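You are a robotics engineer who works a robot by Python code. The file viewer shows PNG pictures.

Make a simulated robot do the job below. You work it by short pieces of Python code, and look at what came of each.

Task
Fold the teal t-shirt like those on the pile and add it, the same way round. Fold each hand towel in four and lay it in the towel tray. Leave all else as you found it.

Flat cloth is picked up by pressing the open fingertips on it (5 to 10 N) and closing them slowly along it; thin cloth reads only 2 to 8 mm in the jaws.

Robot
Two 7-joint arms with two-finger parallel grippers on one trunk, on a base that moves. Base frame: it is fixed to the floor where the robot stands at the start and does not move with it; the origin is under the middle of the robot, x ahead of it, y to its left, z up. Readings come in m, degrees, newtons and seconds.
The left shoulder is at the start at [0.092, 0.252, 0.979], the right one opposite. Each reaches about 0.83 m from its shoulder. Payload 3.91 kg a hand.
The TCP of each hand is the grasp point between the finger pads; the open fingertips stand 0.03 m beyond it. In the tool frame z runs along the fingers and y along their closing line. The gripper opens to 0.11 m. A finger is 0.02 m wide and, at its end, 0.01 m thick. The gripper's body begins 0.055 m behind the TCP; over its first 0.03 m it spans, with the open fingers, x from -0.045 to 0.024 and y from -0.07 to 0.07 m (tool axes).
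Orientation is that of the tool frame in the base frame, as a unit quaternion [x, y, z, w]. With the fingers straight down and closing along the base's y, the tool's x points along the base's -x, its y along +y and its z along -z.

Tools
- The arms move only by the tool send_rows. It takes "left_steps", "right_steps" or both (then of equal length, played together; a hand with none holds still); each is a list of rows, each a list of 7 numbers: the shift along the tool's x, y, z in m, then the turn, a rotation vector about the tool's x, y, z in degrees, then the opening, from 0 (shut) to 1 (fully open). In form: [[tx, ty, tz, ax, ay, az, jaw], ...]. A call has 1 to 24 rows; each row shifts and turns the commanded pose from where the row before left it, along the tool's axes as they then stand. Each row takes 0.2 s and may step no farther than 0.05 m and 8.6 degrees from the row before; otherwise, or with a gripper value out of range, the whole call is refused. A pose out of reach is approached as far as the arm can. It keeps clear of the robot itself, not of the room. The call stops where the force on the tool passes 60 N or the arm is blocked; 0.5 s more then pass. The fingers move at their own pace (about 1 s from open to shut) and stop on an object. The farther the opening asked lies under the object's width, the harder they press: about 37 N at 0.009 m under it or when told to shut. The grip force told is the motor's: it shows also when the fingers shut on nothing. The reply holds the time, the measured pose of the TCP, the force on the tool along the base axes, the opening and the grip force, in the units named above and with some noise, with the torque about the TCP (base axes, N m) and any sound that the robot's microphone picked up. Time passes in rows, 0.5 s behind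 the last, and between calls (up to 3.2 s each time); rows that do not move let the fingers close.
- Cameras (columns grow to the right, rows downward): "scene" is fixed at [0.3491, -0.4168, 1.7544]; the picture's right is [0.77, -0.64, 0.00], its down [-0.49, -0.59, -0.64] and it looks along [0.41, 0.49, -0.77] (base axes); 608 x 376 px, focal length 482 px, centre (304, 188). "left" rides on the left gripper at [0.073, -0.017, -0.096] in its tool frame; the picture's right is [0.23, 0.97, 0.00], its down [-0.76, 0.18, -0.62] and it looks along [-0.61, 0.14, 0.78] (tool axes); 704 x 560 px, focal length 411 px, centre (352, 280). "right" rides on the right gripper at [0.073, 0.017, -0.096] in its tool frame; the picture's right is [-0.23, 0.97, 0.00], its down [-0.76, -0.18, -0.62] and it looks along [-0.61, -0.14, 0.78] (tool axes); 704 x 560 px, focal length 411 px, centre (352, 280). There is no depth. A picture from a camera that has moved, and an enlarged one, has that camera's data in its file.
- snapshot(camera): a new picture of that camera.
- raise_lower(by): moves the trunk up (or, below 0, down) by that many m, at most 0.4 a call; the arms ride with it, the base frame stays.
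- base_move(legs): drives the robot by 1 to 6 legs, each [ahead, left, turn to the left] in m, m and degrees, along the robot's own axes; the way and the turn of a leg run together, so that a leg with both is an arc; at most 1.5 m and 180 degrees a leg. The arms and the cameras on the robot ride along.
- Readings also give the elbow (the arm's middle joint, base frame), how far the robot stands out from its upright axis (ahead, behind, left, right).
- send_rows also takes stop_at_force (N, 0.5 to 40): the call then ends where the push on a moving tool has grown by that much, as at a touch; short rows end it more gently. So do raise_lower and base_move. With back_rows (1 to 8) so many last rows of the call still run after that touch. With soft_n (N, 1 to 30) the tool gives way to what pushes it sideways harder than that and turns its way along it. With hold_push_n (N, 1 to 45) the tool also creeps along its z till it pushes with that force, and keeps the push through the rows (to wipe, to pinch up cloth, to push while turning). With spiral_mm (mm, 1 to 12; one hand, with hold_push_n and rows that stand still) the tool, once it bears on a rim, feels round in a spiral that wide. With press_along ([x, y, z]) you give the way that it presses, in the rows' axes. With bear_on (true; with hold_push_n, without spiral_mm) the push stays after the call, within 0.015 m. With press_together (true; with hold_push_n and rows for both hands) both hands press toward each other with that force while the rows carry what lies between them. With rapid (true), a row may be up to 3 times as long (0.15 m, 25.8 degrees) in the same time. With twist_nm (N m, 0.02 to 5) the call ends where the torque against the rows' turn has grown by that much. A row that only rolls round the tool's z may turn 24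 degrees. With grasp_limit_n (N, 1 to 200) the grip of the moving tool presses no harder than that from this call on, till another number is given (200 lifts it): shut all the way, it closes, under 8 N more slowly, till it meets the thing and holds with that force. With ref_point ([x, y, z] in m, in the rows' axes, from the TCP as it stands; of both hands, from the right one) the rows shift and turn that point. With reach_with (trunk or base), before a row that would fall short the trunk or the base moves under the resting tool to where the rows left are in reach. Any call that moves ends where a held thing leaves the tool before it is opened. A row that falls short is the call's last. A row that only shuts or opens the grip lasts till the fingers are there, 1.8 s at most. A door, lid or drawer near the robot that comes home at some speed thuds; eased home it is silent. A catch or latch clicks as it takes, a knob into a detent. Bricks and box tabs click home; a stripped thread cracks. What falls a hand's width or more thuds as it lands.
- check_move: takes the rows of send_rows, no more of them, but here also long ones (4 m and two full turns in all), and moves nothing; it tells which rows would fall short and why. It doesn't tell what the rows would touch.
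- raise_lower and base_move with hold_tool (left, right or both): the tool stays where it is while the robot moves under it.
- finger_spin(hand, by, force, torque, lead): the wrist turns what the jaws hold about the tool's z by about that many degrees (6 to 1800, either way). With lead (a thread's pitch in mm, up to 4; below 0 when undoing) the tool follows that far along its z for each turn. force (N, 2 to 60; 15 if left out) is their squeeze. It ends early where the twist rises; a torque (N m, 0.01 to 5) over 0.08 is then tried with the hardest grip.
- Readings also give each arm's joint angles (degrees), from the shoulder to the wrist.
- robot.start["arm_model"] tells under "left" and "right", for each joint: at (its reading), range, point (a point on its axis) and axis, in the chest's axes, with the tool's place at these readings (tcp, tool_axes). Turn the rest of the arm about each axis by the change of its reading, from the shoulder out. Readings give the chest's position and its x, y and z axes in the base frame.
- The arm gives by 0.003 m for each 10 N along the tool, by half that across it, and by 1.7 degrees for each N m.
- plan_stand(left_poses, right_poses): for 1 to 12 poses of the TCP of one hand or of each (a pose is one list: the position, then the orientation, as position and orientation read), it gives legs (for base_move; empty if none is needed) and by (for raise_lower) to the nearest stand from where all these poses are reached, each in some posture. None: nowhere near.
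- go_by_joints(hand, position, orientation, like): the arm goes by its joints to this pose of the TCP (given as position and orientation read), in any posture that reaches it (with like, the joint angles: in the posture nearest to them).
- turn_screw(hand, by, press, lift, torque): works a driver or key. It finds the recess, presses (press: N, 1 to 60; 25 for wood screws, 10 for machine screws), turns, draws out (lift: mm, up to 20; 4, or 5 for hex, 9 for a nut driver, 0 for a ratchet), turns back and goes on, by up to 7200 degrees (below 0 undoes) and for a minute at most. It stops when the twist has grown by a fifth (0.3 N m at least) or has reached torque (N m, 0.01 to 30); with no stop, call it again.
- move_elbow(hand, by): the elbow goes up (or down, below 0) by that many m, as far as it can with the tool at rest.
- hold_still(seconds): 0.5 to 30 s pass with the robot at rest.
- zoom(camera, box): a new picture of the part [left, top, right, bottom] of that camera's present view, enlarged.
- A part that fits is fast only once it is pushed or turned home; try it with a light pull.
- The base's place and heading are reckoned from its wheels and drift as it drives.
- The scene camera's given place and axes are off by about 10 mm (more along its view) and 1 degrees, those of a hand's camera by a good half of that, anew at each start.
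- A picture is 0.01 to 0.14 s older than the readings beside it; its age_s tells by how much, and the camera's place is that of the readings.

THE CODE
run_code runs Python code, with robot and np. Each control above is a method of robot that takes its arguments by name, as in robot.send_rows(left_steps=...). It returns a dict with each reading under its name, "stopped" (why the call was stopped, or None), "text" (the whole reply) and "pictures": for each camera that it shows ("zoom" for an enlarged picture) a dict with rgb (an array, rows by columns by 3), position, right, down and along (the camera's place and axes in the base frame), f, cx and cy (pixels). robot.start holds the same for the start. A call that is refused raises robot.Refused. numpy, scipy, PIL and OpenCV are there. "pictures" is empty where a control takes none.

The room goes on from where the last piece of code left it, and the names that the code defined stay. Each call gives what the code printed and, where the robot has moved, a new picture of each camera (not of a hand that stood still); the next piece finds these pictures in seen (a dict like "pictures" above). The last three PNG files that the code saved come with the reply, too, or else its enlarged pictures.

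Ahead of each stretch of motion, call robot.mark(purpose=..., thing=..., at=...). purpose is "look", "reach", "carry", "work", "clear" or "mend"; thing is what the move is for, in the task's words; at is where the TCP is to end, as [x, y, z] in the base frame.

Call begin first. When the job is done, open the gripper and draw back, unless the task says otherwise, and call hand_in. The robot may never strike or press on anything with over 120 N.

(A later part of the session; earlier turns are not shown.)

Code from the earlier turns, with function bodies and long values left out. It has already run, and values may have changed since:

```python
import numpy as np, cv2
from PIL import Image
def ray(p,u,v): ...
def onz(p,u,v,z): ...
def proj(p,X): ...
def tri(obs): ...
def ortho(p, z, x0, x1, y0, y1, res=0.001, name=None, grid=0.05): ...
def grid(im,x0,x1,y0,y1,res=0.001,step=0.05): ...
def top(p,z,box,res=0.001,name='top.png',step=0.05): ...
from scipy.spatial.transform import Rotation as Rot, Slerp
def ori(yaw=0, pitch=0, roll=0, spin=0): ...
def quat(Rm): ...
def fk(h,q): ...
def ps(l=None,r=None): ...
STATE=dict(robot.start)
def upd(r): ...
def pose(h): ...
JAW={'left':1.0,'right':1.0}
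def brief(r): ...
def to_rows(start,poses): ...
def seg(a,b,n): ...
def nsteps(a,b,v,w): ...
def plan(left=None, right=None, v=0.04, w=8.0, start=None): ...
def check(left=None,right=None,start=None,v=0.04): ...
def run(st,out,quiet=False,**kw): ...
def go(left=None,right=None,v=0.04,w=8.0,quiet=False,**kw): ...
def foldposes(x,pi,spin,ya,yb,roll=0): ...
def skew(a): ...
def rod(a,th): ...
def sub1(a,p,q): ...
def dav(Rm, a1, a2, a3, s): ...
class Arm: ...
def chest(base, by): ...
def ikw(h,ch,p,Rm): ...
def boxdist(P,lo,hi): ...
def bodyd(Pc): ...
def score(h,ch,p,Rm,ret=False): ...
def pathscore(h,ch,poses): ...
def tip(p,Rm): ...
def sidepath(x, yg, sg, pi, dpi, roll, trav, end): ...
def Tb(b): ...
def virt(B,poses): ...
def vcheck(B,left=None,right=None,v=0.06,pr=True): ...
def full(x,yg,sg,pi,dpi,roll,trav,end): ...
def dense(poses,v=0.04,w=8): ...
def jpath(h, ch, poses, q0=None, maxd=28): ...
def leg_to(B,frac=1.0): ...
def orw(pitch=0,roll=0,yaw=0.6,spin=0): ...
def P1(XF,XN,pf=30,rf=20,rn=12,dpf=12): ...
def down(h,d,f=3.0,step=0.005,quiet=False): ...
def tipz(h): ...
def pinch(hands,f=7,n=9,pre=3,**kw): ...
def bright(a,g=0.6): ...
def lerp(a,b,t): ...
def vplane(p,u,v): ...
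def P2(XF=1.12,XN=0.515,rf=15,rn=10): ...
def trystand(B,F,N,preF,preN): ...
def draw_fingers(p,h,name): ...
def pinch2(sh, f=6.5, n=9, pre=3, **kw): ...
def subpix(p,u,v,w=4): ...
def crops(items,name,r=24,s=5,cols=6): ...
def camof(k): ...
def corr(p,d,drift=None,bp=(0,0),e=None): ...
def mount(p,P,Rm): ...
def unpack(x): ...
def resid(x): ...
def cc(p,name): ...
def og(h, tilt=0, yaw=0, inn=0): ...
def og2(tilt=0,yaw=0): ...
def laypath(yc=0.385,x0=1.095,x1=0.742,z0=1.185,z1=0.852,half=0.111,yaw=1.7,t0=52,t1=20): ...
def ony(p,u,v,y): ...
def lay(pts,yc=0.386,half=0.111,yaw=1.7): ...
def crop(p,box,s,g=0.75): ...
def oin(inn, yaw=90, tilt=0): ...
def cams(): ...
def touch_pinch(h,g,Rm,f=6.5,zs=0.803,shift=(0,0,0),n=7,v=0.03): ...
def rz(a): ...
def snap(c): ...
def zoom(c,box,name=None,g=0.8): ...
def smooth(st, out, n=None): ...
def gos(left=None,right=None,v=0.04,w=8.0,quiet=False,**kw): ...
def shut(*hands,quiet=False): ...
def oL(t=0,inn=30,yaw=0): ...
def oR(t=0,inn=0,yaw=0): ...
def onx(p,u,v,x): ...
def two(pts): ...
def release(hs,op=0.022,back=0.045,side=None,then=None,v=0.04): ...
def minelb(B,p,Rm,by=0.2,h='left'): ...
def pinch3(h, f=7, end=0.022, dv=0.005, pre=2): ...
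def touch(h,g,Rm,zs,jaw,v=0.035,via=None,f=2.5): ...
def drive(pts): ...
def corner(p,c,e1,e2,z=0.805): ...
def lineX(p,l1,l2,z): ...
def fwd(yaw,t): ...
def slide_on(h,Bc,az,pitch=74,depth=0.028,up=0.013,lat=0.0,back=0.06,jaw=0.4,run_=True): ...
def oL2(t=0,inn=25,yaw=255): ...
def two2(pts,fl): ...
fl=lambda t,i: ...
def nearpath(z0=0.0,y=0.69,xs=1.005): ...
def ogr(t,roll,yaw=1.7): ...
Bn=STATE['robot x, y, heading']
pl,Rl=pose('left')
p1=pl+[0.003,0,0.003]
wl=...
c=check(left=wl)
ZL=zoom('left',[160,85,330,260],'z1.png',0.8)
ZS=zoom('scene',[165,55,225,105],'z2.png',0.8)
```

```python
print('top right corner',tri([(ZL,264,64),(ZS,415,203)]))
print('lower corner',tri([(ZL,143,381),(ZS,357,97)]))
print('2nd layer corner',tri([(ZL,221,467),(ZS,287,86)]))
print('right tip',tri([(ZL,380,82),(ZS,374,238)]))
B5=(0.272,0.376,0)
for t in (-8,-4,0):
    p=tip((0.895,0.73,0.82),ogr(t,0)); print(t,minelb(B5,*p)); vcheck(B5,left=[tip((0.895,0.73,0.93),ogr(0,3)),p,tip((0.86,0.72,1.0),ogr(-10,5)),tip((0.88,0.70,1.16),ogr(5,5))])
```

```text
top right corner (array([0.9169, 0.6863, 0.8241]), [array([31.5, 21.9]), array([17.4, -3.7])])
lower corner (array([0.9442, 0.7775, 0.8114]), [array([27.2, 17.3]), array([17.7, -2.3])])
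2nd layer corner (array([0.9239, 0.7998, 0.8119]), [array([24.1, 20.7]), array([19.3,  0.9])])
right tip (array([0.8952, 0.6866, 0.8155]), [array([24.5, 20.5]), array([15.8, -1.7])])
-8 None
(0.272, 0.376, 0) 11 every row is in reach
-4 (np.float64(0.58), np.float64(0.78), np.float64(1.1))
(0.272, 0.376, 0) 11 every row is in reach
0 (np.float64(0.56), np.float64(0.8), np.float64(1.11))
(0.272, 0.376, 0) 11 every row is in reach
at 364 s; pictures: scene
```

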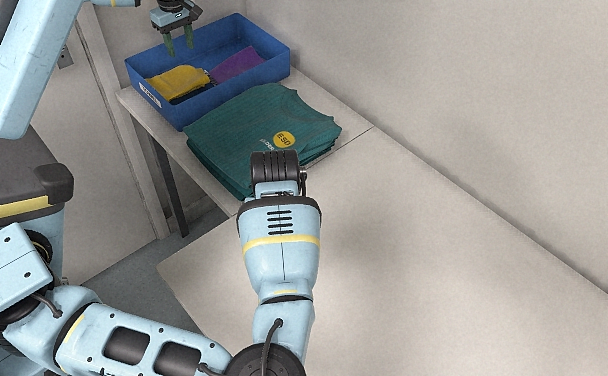

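```python
robot.mark(purpose='mend',thing='yellow hand towel',at=[0.895,0.73,0.85])
pre=tip((0.905,0.715,0.935),ogr(-4,0)); vp=virt(B5,[pre])[0]; print(vp[0],minelb(B5,*pre))
c=check(left=[vp])
if 'every row' in c['text']:
    r=go(left=[(*vp,0.55)],v=0.03); ey=STATE['left_elbow'][1]-STATE['robot x, y, heading'][1]; print(ey)
    if ey+B5[1]<0.785:
        r=drive([B5]); print(r['stands out'])
        LP=snap('left'); box=(0.70,1.17,0.55,0.9); Image.fromarray(grid(bright(ortho(LP,0.825,*box,0.0006),0.8),*box,0.0006,0.02)).save('t1.png')
```

```text
[0.8427 0.6157 0.9649] (np.float64(0.56), np.float64(0.78), np.float64(1.16))
every row is in reach
t=365.1 stopped=None base=[0.207, 0.2777, -0.1]
 left: p=[0.8431, 0.6152, 0.9644] q=[0.718, -0.696, -0.023, 0.024] F=[-0.6, 0.3, -0.3] open=0.0601 grip=0.0 j=[116.0, 32.0, -105.0, 50.9, -78.0, 85.5, -70.5] elb=[0.5561, 0.681, 1.1911]
 right: p=[0.6276, -0.0338, 1.0302] q=[-0.384, 0.923, -0.002, 0.001] F=[-0.2, 0.5, 0.2] open=0.0381 grip=0.1 j=[112.4, 65.1, -82.7, 119.4, 93.4, -96.5, 9.2] elb=[0.425, -0.264, 1.1841]
0.40330000000000005
t=367.0 stopped=None base=[0.2693, 0.3765, -0.2]
 left: p=[0.9075, 0.7141, 0.9635] q=[0.718, -0.695, -0.023, 0.024] F=[-0.5, 0.2, -0.4] open=0.0601 grip=0.0 j=[116.0, 31.9, -105.0, 50.9, -78.0, 85.5, -70.6] elb=[0.62, 0.779, 1.1909]
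 right: p=[0.6929, 0.0652, 1.0303] q=[-0.385, 0.923, -0.002, 0.001] F=[-0.1, 0.3, 0.2] open=0.0381 grip=0.1 j=[112.4, 65.1, -82.7, 119.4, 93.4, -96.5, 9.2] elb=[0.4911, -0.166, 1.1841]
[0.7, 0.28, 0.47, 0.61]
at 367 s; pictures: scene, right, left, t1.png
```

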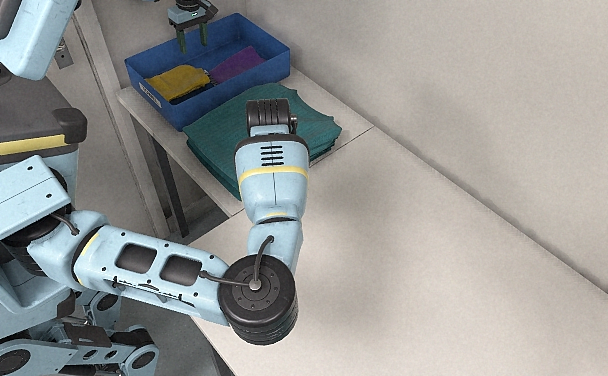

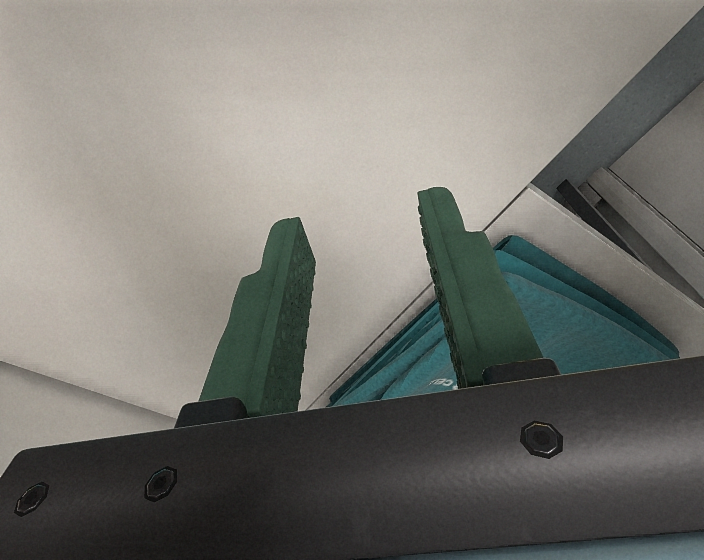

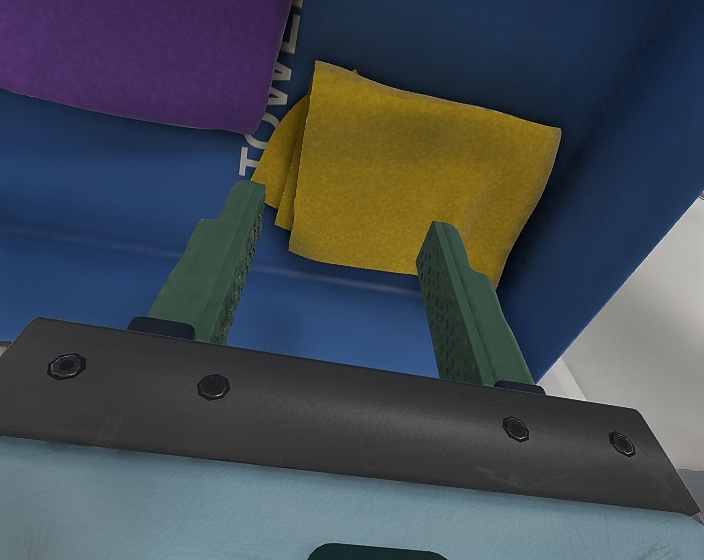

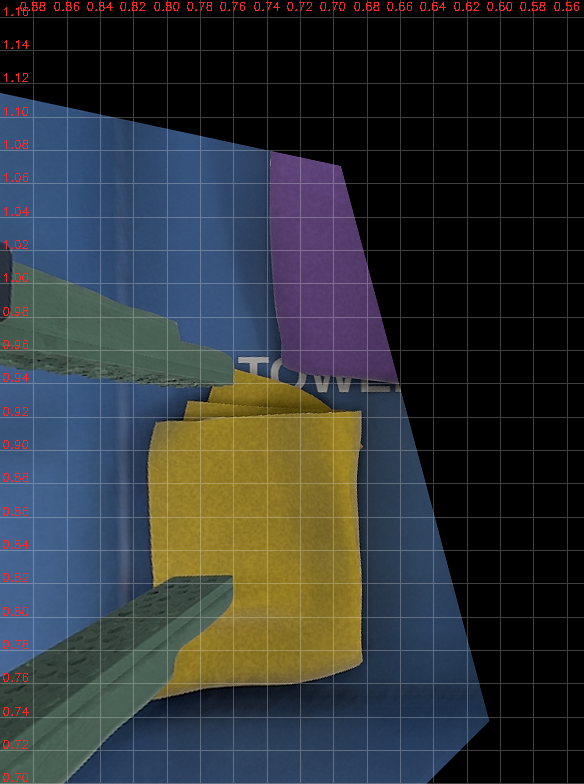

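```python
LP=cams()['left']
print(tri([(LP,317,60),(ZL,264,64)]),tri([(LP,275,225),(ZL,221,467)]))
Rg=ogr(-8,0)
c=check(left=[tip((0.903,0.732,0.812),Rg)])
if 'every row' in c['text']:
    r=go(left=[tip((0.903,0.732,0.84),Rg)],v=0.025,quiet=True)
    r=go(left=[tip((0.903,0.732,0.812),Rg)],v=0.004,stop_at_force=1.8); print(tipz('left'))
```

```text
(array([0.9232, 0.6831, 0.8256]), [array([-0.1, -0.3]), array([0.3, 0.7])]) (array([0.9293, 0.7923, 0.8167]), [array([-0.1, -1.1]), array([0.2, 2.8])])
every row is in reach
t=370.4 stopped=stopped in row 8 (left hand): the force on the tool changed by as much as was asked; the commanded pose now lies on the row's line, as far along as the tool got base=[0.2695, 0.3767, -0.3]
 left: p=[0.9069, 0.7319, 0.8459] q=[0.717, -0.694, -0.05, 0.051] F=[-0.1, 0.4, 1.1] open=0.0601 grip=0.1 j=[101.9, 21.7, -104.1, 26.1, -77.1, 81.7, -84.5] elb=[0.636, 0.7241, 1.1149]
 right: p=[0.6926, 0.0648, 1.0301] q=[-0.385, 0.923, -0.002, 0.001] F=[0.0, 0.3, 0.1] open=0.0381 grip=0.2 j=[112.4, 65.1, -82.7, 119.4, 93.4, -96.5, 9.2] elb=[0.4911, -0.166, 1.1841]
(array([0.9026, 0.7318, 0.8162]), np.float64(0.8161966949299878))
at 370 s; pictures: scene, left
```

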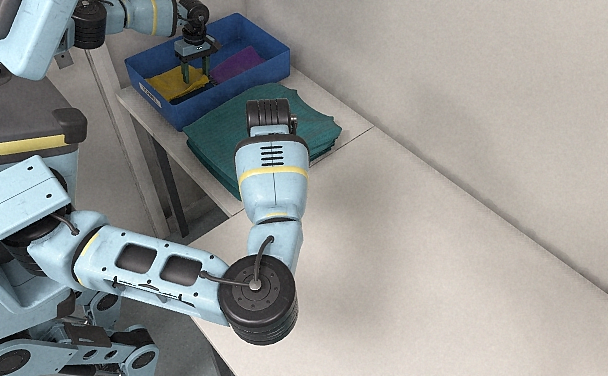

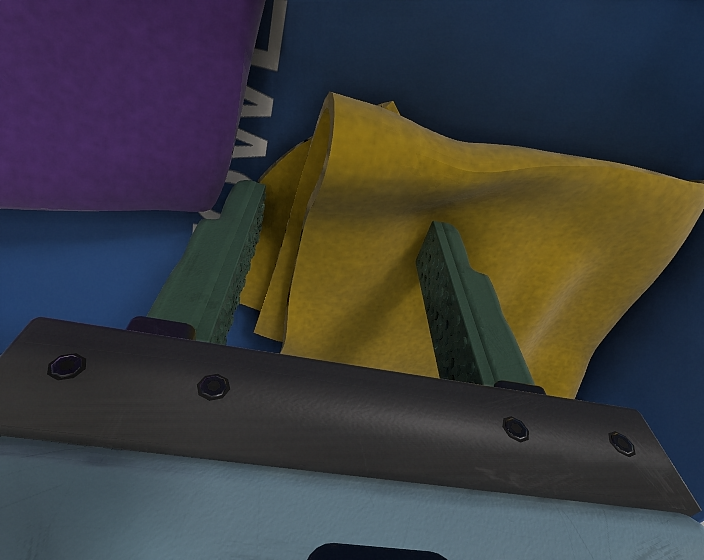

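```python
def scoop(h,o1,rise=0.0,n=4,sgn=1):
    # keep the +y (sgn=1) finger still while the other closes
    o0=JAW[h]*0.11; p,Rm=pose(h); d=(o0-o1)/2
    st={h:(p,Rm)}; out={h:[(p+Rm[:,1]*sgn*d*k/n+np.array([0,0,rise*k/n]),Rm,(o0+(o1-o0)*k/n)/0.11) for k in range(1,n+1)]}
    return run(st,out)
r=scoop('left',0.038,rise=0.001)
_=zoom('left',[200,60,500,350],'z1.png',0.7); _=zoom('scene',[170,58,220,100],'z2.png',0.7)
```

```text
t=371.5 stopped=None base=[0.2695, 0.3767, -0.3]
 left: p=[0.8958, 0.7315, 0.848] q=[0.716, -0.695, -0.051, 0.049] F=[-0.1, -0.1, 0.7] open=0.0372 grip=0.0 j=[103.4, 27.0, -104.9, 37.6, -78.3, 80.3, -78.7] elb=[0.6271, 0.7527, 1.1238]
 right: p=[0.6927, 0.0649, 1.0303] q=[-0.385, 0.923, -0.002, 0.001] F=[-0.3, 0.3, 0.3] open=0.0381 grip=0.1 j=[112.4, 65.1, -82.7, 119.4, 93.4, -96.5, 9.2] elb=[0.4911, -0.166, 1.1841]
at 372 s; pictures: scene, left, z1.png, z2.png
```

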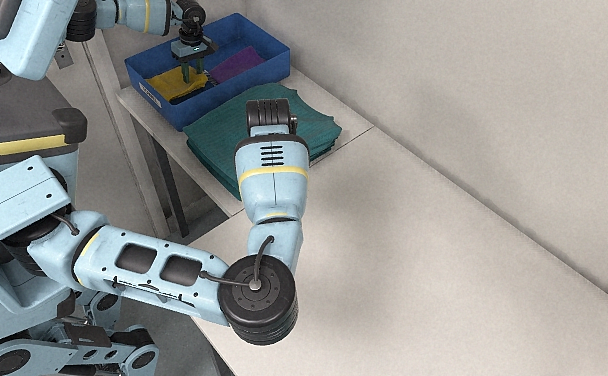

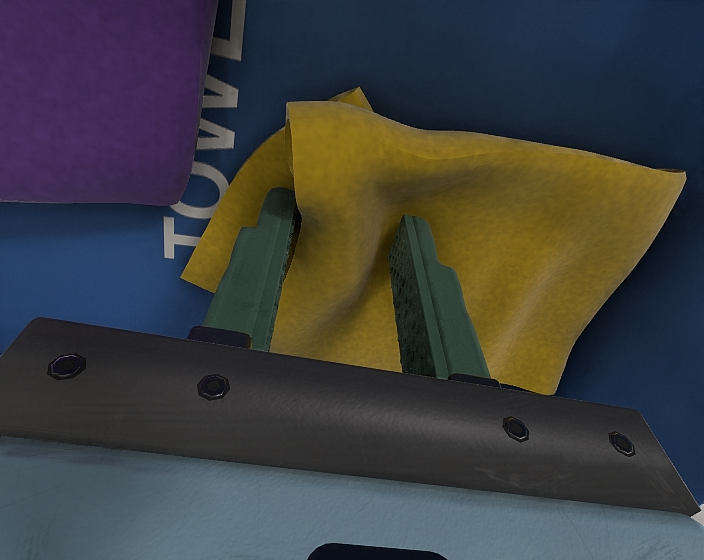

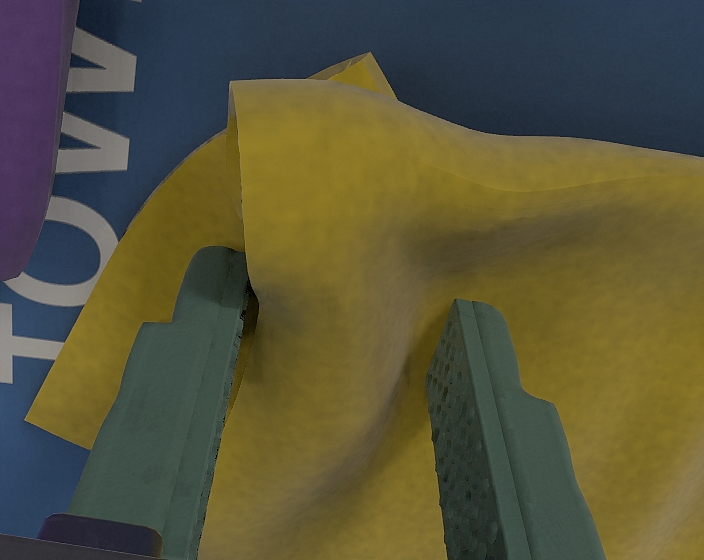

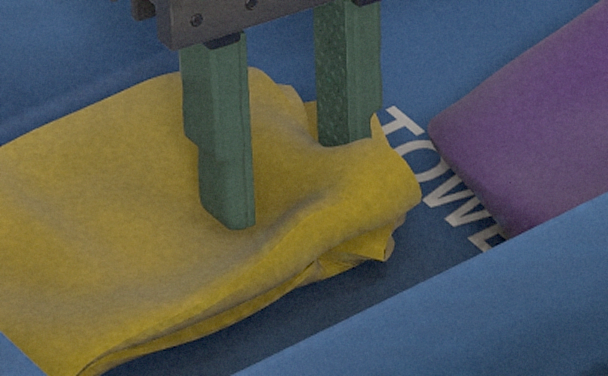

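```python
r=scoop('left',0.018,rise=0.0,n=4)
pl,Rl=pose('left'); r=run({'left':(pl,Rl)},{'left':[(pl+Rl[:,1]*0.004,Rl,0.0)]*3})
_=zoom('left',[200,60,500,350],'z1.png',0.7)
```

```text
t=372.6 stopped=None base=[0.2695, 0.3767, -0.3]
 left: p=[0.8861, 0.7315, 0.8488] q=[0.715, -0.695, -0.049, 0.048] F=[0.1, 0.2, 0.7] open=0.0178 grip=1.2 j=[104.2, 30.4, -105.3, 44.4, -79.0, 79.3, -75.3] elb=[0.6199, 0.7709, 1.13]
 right: p=[0.6926, 0.0649, 1.0303] q=[-0.385, 0.923, -0.002, 0.001] F=[-0.4, 0.2, 0.2] open=0.0381 grip=0.0 j=[112.4, 65.1, -82.7, 119.4, 93.4, -96.5, 9.2] elb=[0.4911, -0.166, 1.1841]
t=373.5 stopped=None base=[0.2695, 0.3767, -0.3]
 left: p=[0.8817, 0.7311, 0.85] q=[0.717, -0.694, -0.049, 0.048] F=[-0.1, 0.3, 1.3] open=0.0088 grip=37.1 j=[104.6, 31.6, -105.4, 47.1, -79.3, 79.0, -73.9] elb=[0.617, 0.778, 1.1319]
 right: p=[0.6926, 0.0649, 1.0303] q=[-0.385, 0.923, -0.002, 0.001] F=[-0.1, 0.1, 0.2] open=0.0381 grip=0.1 j=[112.4, 65.1, -82.7, 119.4, 93.4, -96.5, 9.2] elb=[0.4911, -0.166, 1.1841]
at 374 s; pictures: scene, left, z1.png
```

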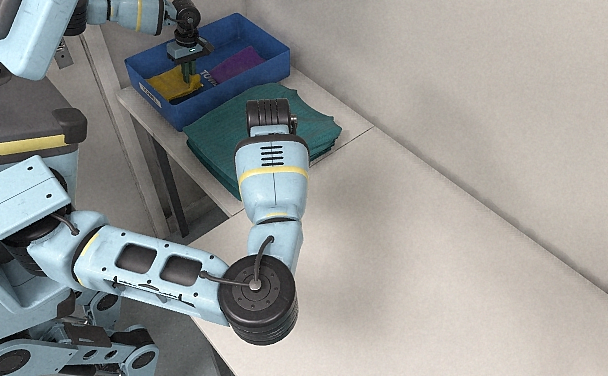

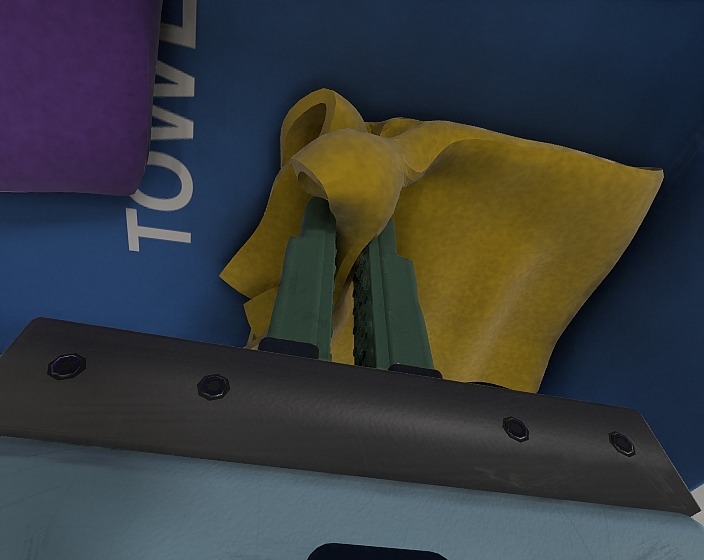

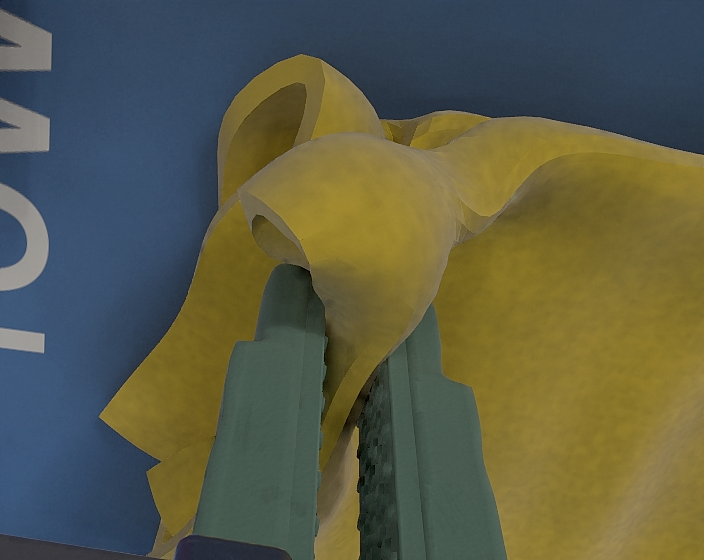

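```python
Bn=STATE['robot x, y, heading']
wl=[tip((0.885,0.715,0.87),ogr(-9,0)),tip((0.89,0.70,0.98),ogr(-8,0)),tip((0.89,0.69,1.10),ogr(-2,0)),tip((0.96,0.675,1.22),ogr(24,0))]
print([minelb(Bn,*p) for p in wl])
c=check(left=wl)
if 'every row' in c['text']:
    r=gos(left=wl,v=0.03); print(r['stands out'])
    r=upd(robot.hold_still(seconds=1.5))
    ZS=zoom('scene',[130,0,300,120],'z1.png',0.9)
```

```text
[(np.float64(0.57), np.float64(0.77), np.float64(1.13)), (np.float64(0.56), np.float64(0.78), np.float64(1.18)), (np.float64(0.55), np.float64(0.78), np.float64(1.3)), (np.float64(0.55), np.float64(0.77), np.float64(1.36))]
every row is in reach
t=378.6 stopped=None base=[0.2695, 0.3767, -0.2]
 left: p=[0.9474, 0.6749, 1.2467] q=[0.7, -0.683, 0.146, -0.147] F=[-0.5, 0.0, -0.8] open=0.0079 grip=36.3 j=[138.9, 29.6, -96.7, 52.9, -85.2, 87.3, -65.7] elb=[0.5959, 0.7658, 1.3129]
 right: p=[0.6928, 0.065, 1.0302] q=[-0.385, 0.923, -0.002, 0.001] F=[0.0, 0.3, 0.0] open=0.0381 grip=0.0 j=[112.4, 65.1, -82.7, 119.4, 93.4, -96.5, 9.2] elb=[0.4911, -0.166, 1.1841]
[0.71, 0.28, 0.46, 0.61]
at 380 s; pictures: scene, left, z1.png
```

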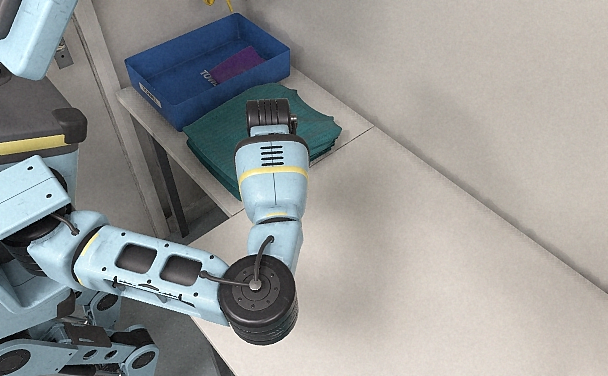

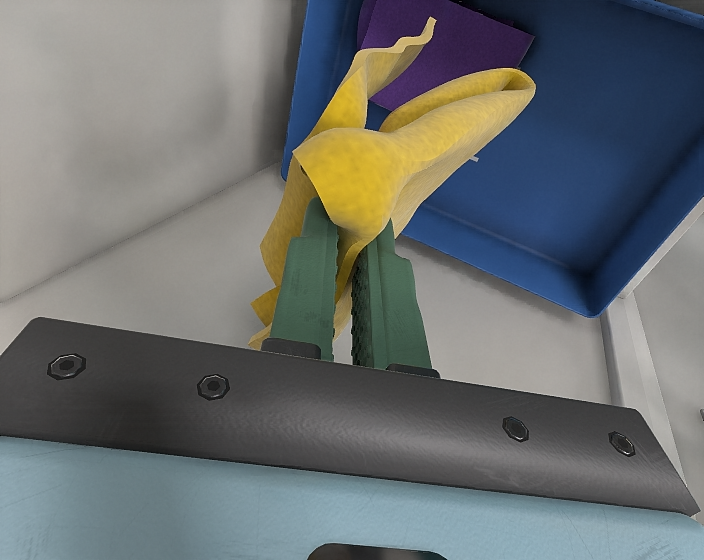

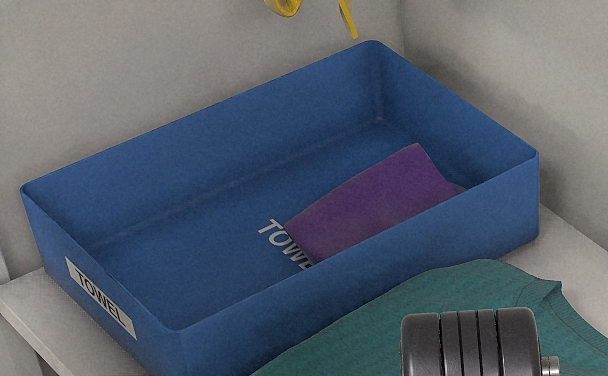

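```python
robot.mark(purpose='mend',thing='yellow hand towel',at=[0.77,0.02,1.23])
B4=(0.20,-0.05,0)
r=drive([(0.205,0.30,0),B4])
wl=[tip((0.77,0.02,1.20),og2(12))]; wr=[(np.array([0.66,-0.28,1.05]),oin(50),0.45)]
c=check(left=wl,right=wr)
if 'every row' in c['text']:
    r=gos(left=wl,right=wr,v=0.03); r=upd(robot.hold_still(seconds=3))
    ZS=zoom('scene',[250,90,430,270],'z1.png',1)
```

```text
t=385.4 stopped=None base=[0.2015, -0.0496, -0.4]
 left: p=[0.8795, 0.245, 1.2467] q=[0.698, -0.686, 0.146, -0.147] F=[-0.5, 0.1, -0.8] open=0.0079 grip=35.7 j=[138.8, 29.5, -96.7, 52.7, -85.2, 87.3, -65.8] elb=[0.5289, 0.338, 1.3132]
 right: p=[0.6205, -0.3639, 1.0302] q=[-0.382, 0.924, -0.002, 0.001] F=[-0.2, 0.4, 0.2] open=0.0381 grip=0.0 j=[112.4, 65.1, -82.7, 119.4, 93.4, -96.5, 9.2] elb=[0.4169, -0.5927, 1.1842]
every row is in reach
t=388.9 stopped=None base=[0.2015, -0.0497, -0.4]
 left: p=[0.7643, 0.0203, 1.2291] q=[0.703, -0.703, 0.074, -0.073] F=[-0.4, 0.3, -0.8] open=0.0077 grip=35.5 j=[140.8, 15.1, -93.7, 70.7, -75.0, 96.0, -33.7] elb=[0.5442, 0.257, 1.3361]
 right: p=[0.6599, -0.2794, 1.0504] q=[0.641, -0.64, -0.3, -0.299] F=[-0.7, 0.3, -0.1] open=0.0499 grip=0.0 j=[95.6, 66.3, -70.7, 107.6, 125.6, -65.2, -57.7] elb=[0.406, -0.597, 1.1441]
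at 392 s; pictures: scene, right, left, z1.png
```

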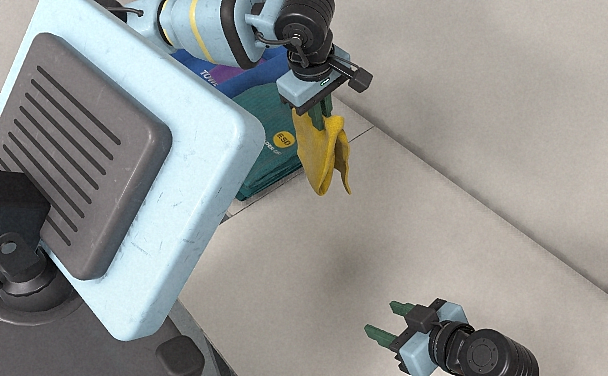

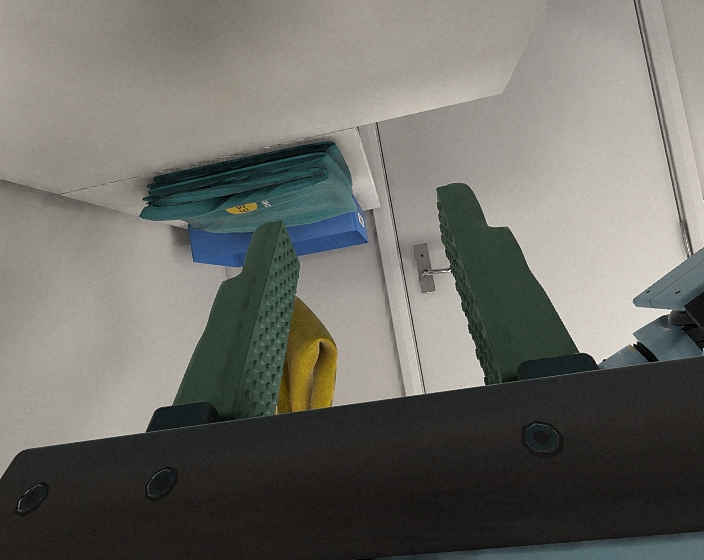

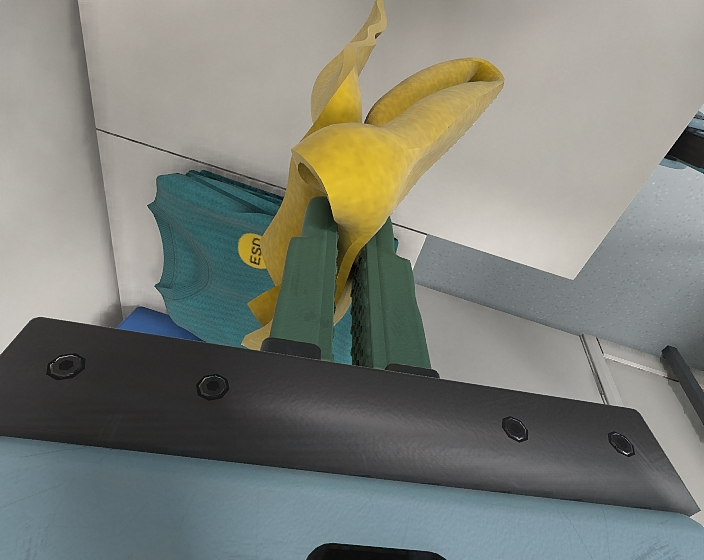

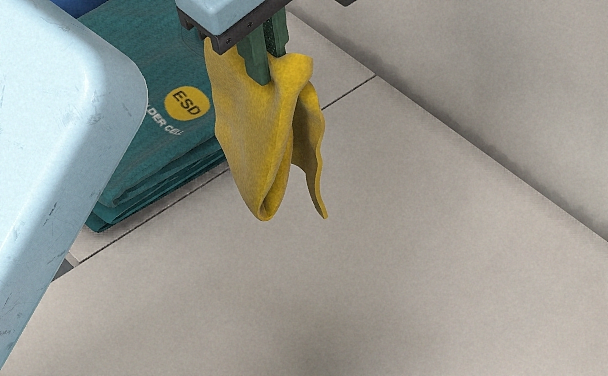

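```python
S=snap('scene'); L=snap('left'); Rr=snap('right')
from PIL import Image
Image.fromarray(S['rgb']).resize((1216,752),Image.LANCZOS).save('s.png')
Image.fromarray(L['rgb']).save('l.png')
Image.fromarray(Rr['rgb']).save('r.png')
print(pose('left'),pose('right'))
```

```text
(array([0.7644, 0.0203, 1.2291]), array([[-0.0001, -0.9784,  0.2068],
       [-1.    , -0.0001, -0.0014],
       [ 0.0014, -0.2068, -0.9784]])) (array([ 0.6599, -0.2797,  1.0503]), array([[-0.0012, -1.    , -0.0026],
       [-0.6426, -0.0012,  0.7662],
       [-0.7662,  0.0026, -0.6426]]))
at 392 s; pictures: s.png, l.png, r.png
```

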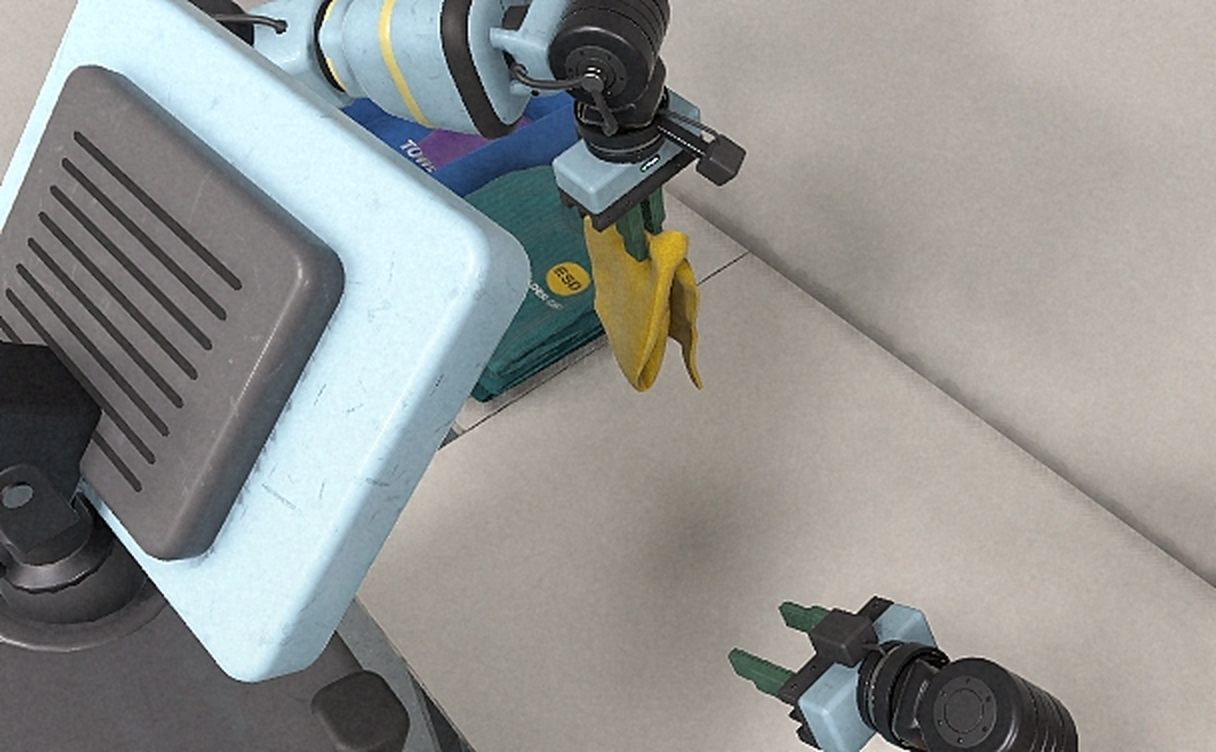

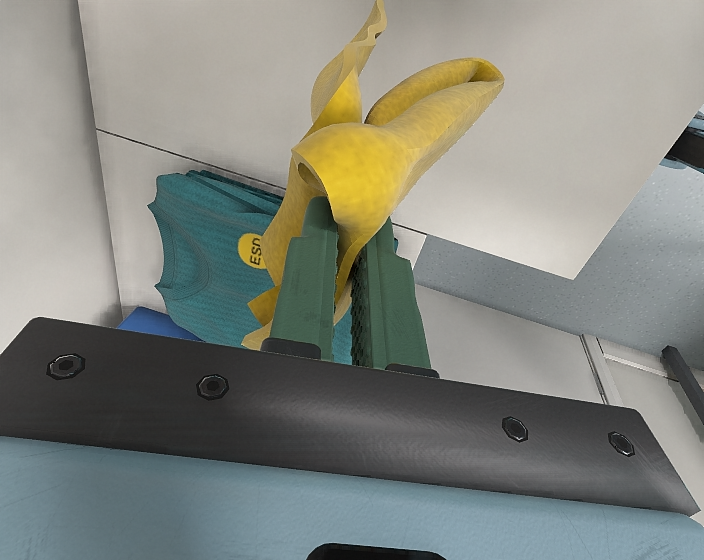

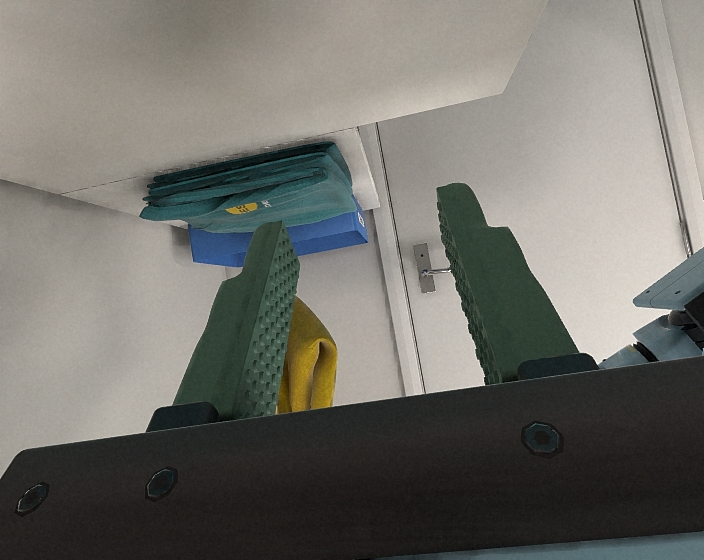

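```python
Z1=zoom('scene',(290,100,390,210),'z1.png'); Z2=zoom('left',(290,0,520,170),'z2.png')
print(Z1['rgb'].shape,Z2['rgb'].shape)
print(tri([(S,350.5,194),(L,381,-2)]))
print(tri([(S,320,195.5),(L,501,72)]))
```

```text
(376, 608, 3) (560, 704, 3)
(array([ 0.7944, -0.0418,  1.061 ]), [array([1. , 0.1]), array([1.7, 3.6])])
(array([ 0.7244, -0.0304,  1.0997]), [array([0.1, 0. ]), array([0.1, 0.3])])
at 392 s; pictures: z1.png, z2.png
```

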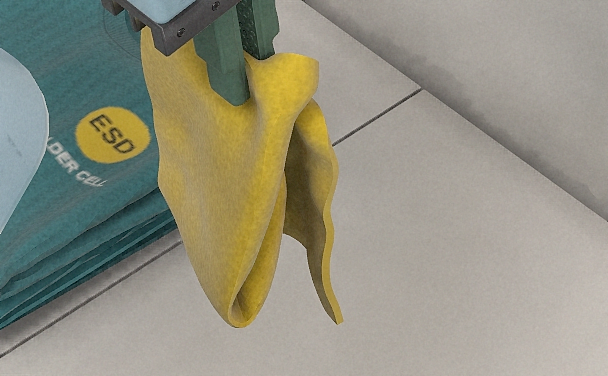

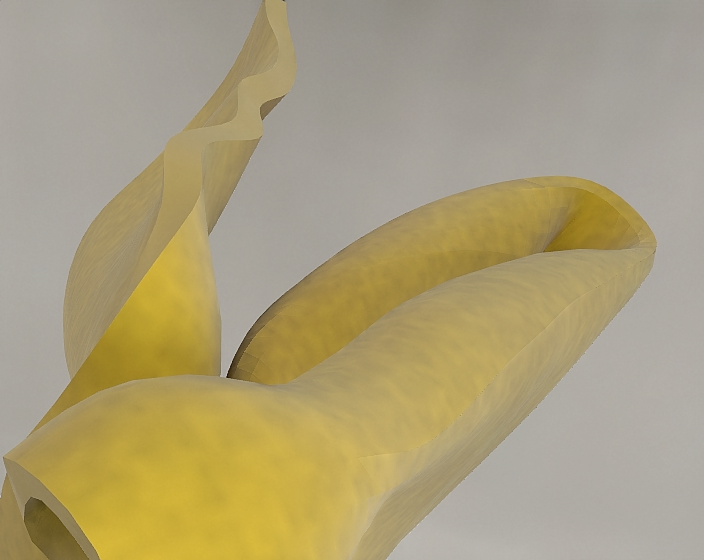

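```python
def curve_match(p1,c1,p2,c2,n=60):
    def dens(c):
        c=np.array(c,float); s=np.r_[0,np.cumsum(np.linalg.norm(np.diff(c,axis=0),axis=1))]; t=np.linspace(0,s[-1],n)
        return np.c_[np.interp(t,s,c[:,0]),np.interp(t,s,c[:,1])]
    d2=dens(c2)
    for u,v in c1:
        best=[]
        for a,b in d2:
            X,e=tri([(p1,u,v),(p2,a,b)]); best.append((np.linalg.norm(e[0])+np.linalg.norm(e[1]),X,(round(a),round(b))))
        best.sort(key=lambda x:x[0]); print((u,v),np.round(best[0][1],3),round(best[0][0],1),best[0][2])
print('near edge')
curve_match(Z1,[(340,322),(328,275),(329,232),(327,210),(336,180),(328,135),(315,103)],Z2,[(290,-60),(278,0),(288,70),(252,95),(250,128),(185,145),(178,200),(110,300)])
print('far edge')
curve_match(Z1,[(335,322),(316,285),(307,258),(283,235)],Z2,[(285,-60),(263,0),(240,50),(200,110),(160,152),(100,210),(65,290),(70,370)])
```

```text
near edge
(340, 322) [ 0.795 -0.039  1.058] 1.4 (281, 23)
(328, 275) [ 0.804 -0.018  1.072] 0.7 (192, 143)
(329, 232) [ 0.786 -0.031  1.13 ] 0.5 (250, 126)
(327, 210) [ 0.794 -0.021  1.133] 0.1 (179, 191)
(336, 180) [ 0.789 -0.029  1.165] 0.1 (182, 168)
(328, 135) [ 0.789 -0.02   1.19 ] 1.1 (119, 287)
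(315, 103) [ 0.781 -0.022  1.216] 59.6 (110, 300)
far edge
(335, 322) [ 0.807 -0.025  1.035] 0.7 (221, 78)
(316, 285) [0.835 0.018 1.007] 0.2 (87, 239)
(307, 258) [0.834 0.027 1.024] 1.0 (65, 294)
(283, 235) [0.826 0.04  1.039] 3.7 (70, 370)
at 392 s; pictures: none, as the robot has not moved
```

```python
Bc=np.array([0.795,-0.042,1.055]); az=62
Rg=ori(az,74); a_=Rg[:,2]; ah=np.array([a_[0],a_[1],0])/np.linalg.norm(a_[:2])
fin=tip(Bc+0.028*ah+[0,0,0.013],Rg); pre=(fin[0]-0.10*a_,Rg)
c=check(right=[pre,fin])
if 'every row' in c['text']:
    robot.mark(purpose='reach',thing='free corner of the yellow hand towel',at=[float(x) for x in fin[0]])
    r=gos(right=[(*pre,0.45)],v=0.035)
```

```text
every row is in reach
t=394.2 stopped=None base=[0.2015, -0.0497, -0.4]
 left: p=[0.7644, 0.0202, 1.229] q=[0.703, -0.703, 0.074, -0.073] F=[-0.6, 0.2, -0.7] open=0.0077 grip=35.1 j=[141.1, 15.1, -93.6, 70.7, -75.0, 96.1, -33.8] elb=[0.544, 0.257, 1.3352]
 right: p=[0.7497, -0.1274, 1.1038] q=[-0.411, 0.683, 0.31, 0.517] F=[-1.1, 0.7, 0.0] open=0.0499 grip=0.1 j=[102.6, 50.0, -81.8, 110.9, 90.4, -18.9, -6.3] elb=[0.485, -0.54, 1.1429]
at 394 s; pictures: scene, right
```

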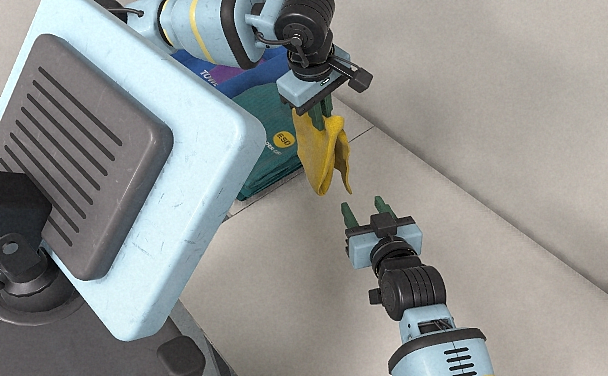

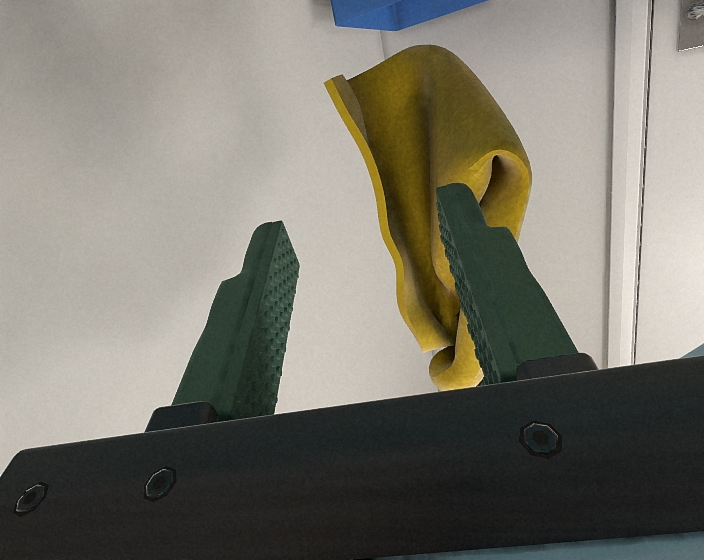

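```python
R1=snap('right'); Z1=zoom('scene',(290,100,390,210),'z1.png'); ZR=zoom('right',(300,20,560,230),'z2.png')
print(tri([(Z1,340,322),(R1,327,81)]))
print('near edge'); curve_match(Z1,[(340,322),(328,275),(329,232),(327,210),(336,180),(328,135)],R1,[(327,81),(345,110),(368,155),(385,215),(398,260),(400,305),(425,345)])
print('far edge'); curve_match(Z1,[(330,312),(316,285),(307,258),(283,235)],R1,[(327,81),(341,75),(350,80),(385,60),(420,46),(445,48)])
```

```text
(array([ 0.8093, -0.0313,  1.0404]), [array([ 6.5, -1.4]), array([ 6.9, -3.7])])
near edge
(340, 322) [ 0.786 -0.05   1.075] 9.3 (367, 153)
(328, 275) [ 0.802 -0.023  1.078] 9.0 (367, 153)
(329, 232) [0.839 0.017 1.053] 0.1 (342, 106)
(327, 210) [0.861 0.04  1.038] 0.2 (330, 85)
(336, 180) [ 0.802 -0.017  1.147] 0.4 (398, 265)
(328, 135) [0.814 0.004 1.156] 0.4 (398, 265)
far edge
(330, 312) [ 0.805 -0.022  1.043] 0.4 (352, 79)
(316, 285) [ 0.814 -0.001  1.04 ] 0.7 (358, 75)
(307, 258) [0.825 0.019 1.039] 0.0 (358, 75)
(283, 235) [0.829 0.043 1.035] 0.0 (371, 68)
at 394 s; pictures: z1.png, z2.png
```

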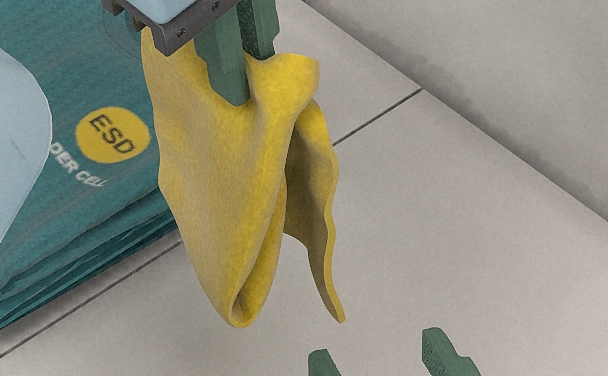

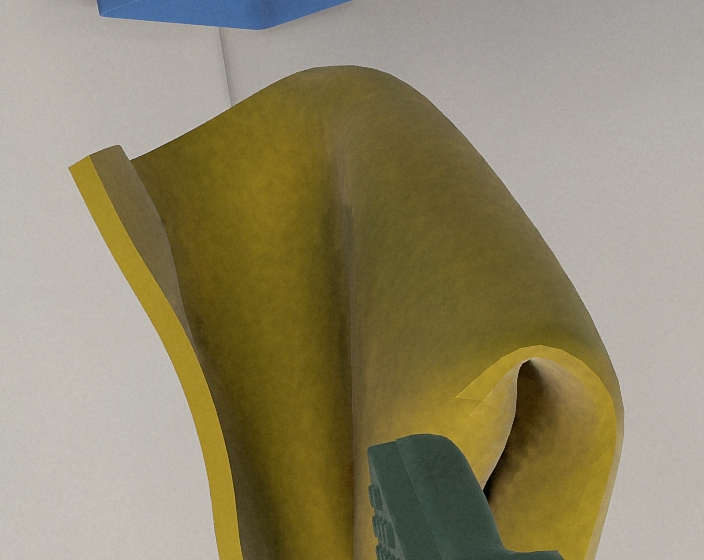

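```python
Bc=np.array([0.807,-0.032,1.042])
def oR2(t=0,inn=25,yaw=-75): return Rot.from_euler('y',-t,degrees=True).as_matrix()@Rot.from_euler('x',inn,degrees=True).as_matrix()@ori(yaw)
print(robot.start['arm_model']['right'].keys() if isinstance(robot.start['arm_model']['right'],dict) else type(robot.start['arm_model']['right']))
am=robot.start['arm_model']['right']
print([j['range'] for j in am['joints']] if 'joints' in am else am)
for pit in (120,130):
    Rg=ori(64,pit); a_=Rg[:,2]; B2=Bc+[0,0,0.08]
    fin=tip(B2+0.036*a_,Rg); pre=(fin[0]-0.07*a_,Rg)
    hang1=tip((0.74,-0.12,1.22),ori(40,45)); hang2=tip((0.70,-0.16,1.23),ori(-20,10)); hang3=tip((0.70,-0.16,1.23),oR2(0,0))
    print(pit); c=check(right=[pre,fin,hang1,hang2,hang3,tip((0.68,-0.2,1.08),oR2(0,28)),tip((0.84,-0.2,0.885),oR2(10,28)),tip((0.72,-0.2,0.82),oR2(38,28))])
```

```text
dict_keys(['at', 'range', 'point', 'axis', 'slides', 'tcp', 'tool_axes'])
{'at': [21.05, 125.05, 34.01, 109.81, 126.3, -90.76, 35.45], 'range': [[-66.0, 170.0], [-23.0, 147.0], [-147.0, 147.0], [2.0, 144.0], [-164.0, 164.0], [-115.0, 115.0], [-172.0, 172.0]], 'point': [[0.02, -0.182, 0.0], [0.02, -0.252, 0.0], [-0.0006, -0.3337, 0.0535], [-0.0304, -0.5148, 0.2001], [0.0332, -0.4777, 0.2718], [0.1676, -0.3566, 0.3764], [0.2006, -0.3566, 0.3324]], 'axis': [[0.0, -1.0, 0.0], [-0.9333, 0.0, -0.3591], [-0.2062, -0.8187, 0.5359], [-0.7657, 0.476, 0.4325], [0.643, 0.5797, 0.5005], [0.4634, -0.8148, 0.3484], [0.6011, 0.0002, -0.7992]], 'slides': [False, False, False, False, False, False, False], 'tcp': [0.2818, -0.3566, 0.2245], 'tool_axes': [[-0.7992, 0.0003, -0.6011], [0.0002, 1.0, 0.0003], [0.6011, 0.0002, -0.7992]]}
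120
every row is in reach
130
every row is in reach
at 394 s; pictures: scene
```

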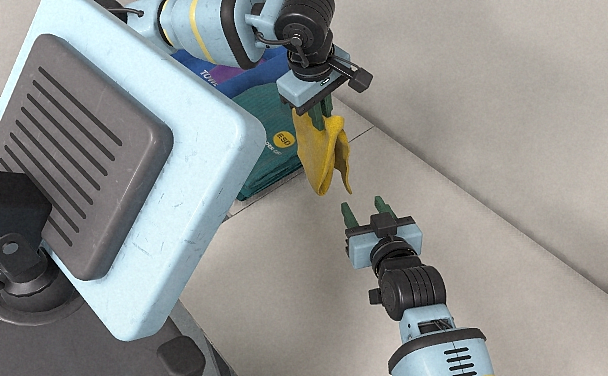

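```python
np.set_printoptions(linewidth=160,suppress=True,precision=3)
ch=chest(STATE['robot x, y, heading'],0.2)
def jp(h,wps,v=0.05,w=12,q0=None):
    st,out=plan(**{h:wps},v=v,w=w); P=[st[h]]+[o[:2] for o in out[h]]
    q0=np.array(STATE[h+' joint angles']) if (h+' joint angles') in STATE else q0
    sc,Q,EW=jpath(h,chest(STATE['robot x, y, heading'],0.2),P,q0)
    print('score',sc)
    if Q is not None:
        for i in range(0,len(Q),max(1,len(Q)//14)): print(np.round(Q[i]),np.round(EW[i],2))
print([k for k in STATE])
pit=125; Rg=ori(64,pit); a_=Rg[:,2]; B2=Bc+[0,0,0.08]
fin=tip(B2+0.036*a_,Rg); pre=(fin[0]-0.07*a_,Rg)
jp('right',[pre,fin,hang1,hang2,hang3,tip((0.68,-0.2,1.08),oR2(0,28)),tip((0.84,-0.2,0.885),oR2(10,28)),tip((0.72,-0.2,0.82),oR2(38,28))],q0=np.array([102.6, 50.0, -81.8, 110.9, 90.4, -18.9, -6.3]))
```

```text
['stopped', 'text', 'time_s', 'left_position', 'left_orientation', 'left_ft_force', 'left_ft_torque', 'left_opening', 'left_grasp_force', 'left_joint angles', 'left_elbow', 'right_position', 'right_orientation', 'right_ft_force', 'right_ft_torque', 'right_opening', 'right_grasp_force', 'right_joint angles', 'right_elbow', 'trunk travel left (down, up)', 'robot x, y, heading', 'stands out', 'chest position', 'chest axes', 'pictures', 'arm_model', 'right hand out of reach, approached as far as the arm can', "right joints allow a turn about the tool's z of", "left joints allow a turn about the tool's z of", 'stopped in row 6 (right hand)', 'stopped in row 6 (left hand)', 'left_mean force', 'right_mean force', 'stops so far', 'stopped in leg 3', 'stopped in row 5 (left hand)', 'stopped in row 8 (left hand)']
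score 0.05152645322231592
[114.  50. -96. 111.  98. -11.  -9.] [ 0.49 -0.54  1.18  0.66 -0.29  1.16]
[102.  46. -93. 105.  66.  13.  14.] [ 0.5  -0.52  1.13  0.68 -0.28  1.08]
[ 83.  36. -78.  93.  51.  31.  17.] [ 0.5  -0.48  1.05  0.7  -0.24  1.01]
[ 79.  25. -70.  82.  42.  37.  21.] [ 0.52 -0.42  1.01  0.73 -0.19  1.  ]
[ 80.  27. -63.  93.  45.  14.  20.] [ 0.52 -0.43  1.02  0.71 -0.19  1.07]
[ 81.  33. -52. 110.  49. -27.  24.] [ 0.51 -0.46  1.04  0.66 -0.23  1.17]
[105.  40. -62. 114.  63. -52.  34.] [ 0.52 -0.5   1.16  0.63 -0.23  1.28]
[129.  39. -76. 108.  86. -71.  34.] [ 0.51 -0.49  1.27  0.62 -0.22  1.38]
[135.  33. -78. 103.  90. -85.  54.] [ 0.52 -0.46  1.3   0.62 -0.19  1.41]
[146.  28. -90.  94. 102. -91.  68.] [ 0.51 -0.43  1.35  0.64 -0.16  1.43]
[ 153.   22. -101.   84.  116.  -97.   80.] [ 0.5  -0.4   1.38  0.66 -0.15  1.45]
[ 155.   20. -105.   80.  122.  -97.   98.] [ 0.5  -0.39  1.39  0.68 -0.15  1.45]
[ 153.   19. -105.   77.  125.  -99.  118.] [ 0.5  -0.39  1.39  0.69 -0.16  1.45]
[139.  29. -89.  85. 116. -99. 136.] [ 0.52 -0.44  1.32  0.7  -0.2   1.41]
[122.  42. -78. 100. 111. -88. 136.] [ 0.51 -0.51  1.23  0.68 -0.27  1.32]
[112.  47. -80. 100. 107. -76. 127.] [ 0.5  -0.53  1.18  0.71 -0.3   1.24]
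[105.  41. -82.  87. 101. -69. 116.] [ 0.52 -0.5   1.15  0.76 -0.3   1.16]
[ 91.  31. -70.  68.  89. -68. 102.] [ 0.53 -0.45  1.08  0.81 -0.3   1.08]
[ 72.  46. -65. 102.  61. -51. 119.] [ 0.45 -0.52  1.03  0.67 -0.3   1.01]
at 394 s; pictures: none, as the robot has not moved
```

```python
def flapframe(az,lean,ang):
    h=np.array([np.cos(np.radians(az)),np.sin(np.radians(az)),0]); lf=np.array([-h[1],h[0],0])
    u=np.cos(np.radians(lean))*np.array([0,0,1.])+np.sin(np.radians(lean))*lf
    c_,s_=np.cos(np.radians(ang)),np.sin(np.radians(ang))
    z=c_*h+s_*u; x=s_*h-c_*u
    return np.c_[x,np.cross(z,x),z]
Rg=flapframe(65,14,38); a_=Rg[:,2]; B2=Bc+[0,0,0.06]
fin=tip(B2+0.038*a_,Rg); pre=(fin[0]-0.075*a_,Rg)
pl,Rl=pose('left')
c=check(left=[(pl+[0,0,0.06],Rl)]*2,right=[pre,fin])
if 'every row' in c['text']:
    robot.mark(purpose='reach',thing='free corner of the yellow hand towel',at=[float(x) for x in fin[0]])
    r=gos(left=[(pl+[0,0,0.06],Rl)],right=[(*pre,0.45)],v=0.03,w=5.5)
```

```text
every row is in reach
t=398.1 stopped=None base=[0.2015, -0.0497, -0.4]
 left: p=[0.7637, 0.0196, 1.2887] q=[0.703, -0.703, 0.074, -0.073] F=[-0.6, 0.2, -0.7] open=0.0077 grip=35.4 j=[145.2, 10.9, -91.4, 60.0, -73.2, 102.4, -39.0] elb=[0.5341, 0.2331, 1.3581]
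 right: p=[0.7938, -0.0846, 1.0618] q=[-0.326, 0.31, 0.432, 0.782] F=[-1.3, 0.7, -0.1] open=0.0499 grip=0.1 j=[55.8, 2.9, -18.3, 70.3, 138.7, -58.7, -117.0] elb=[0.459, -0.3121, 0.917]
at 398 s; pictures: scene, right, left
```

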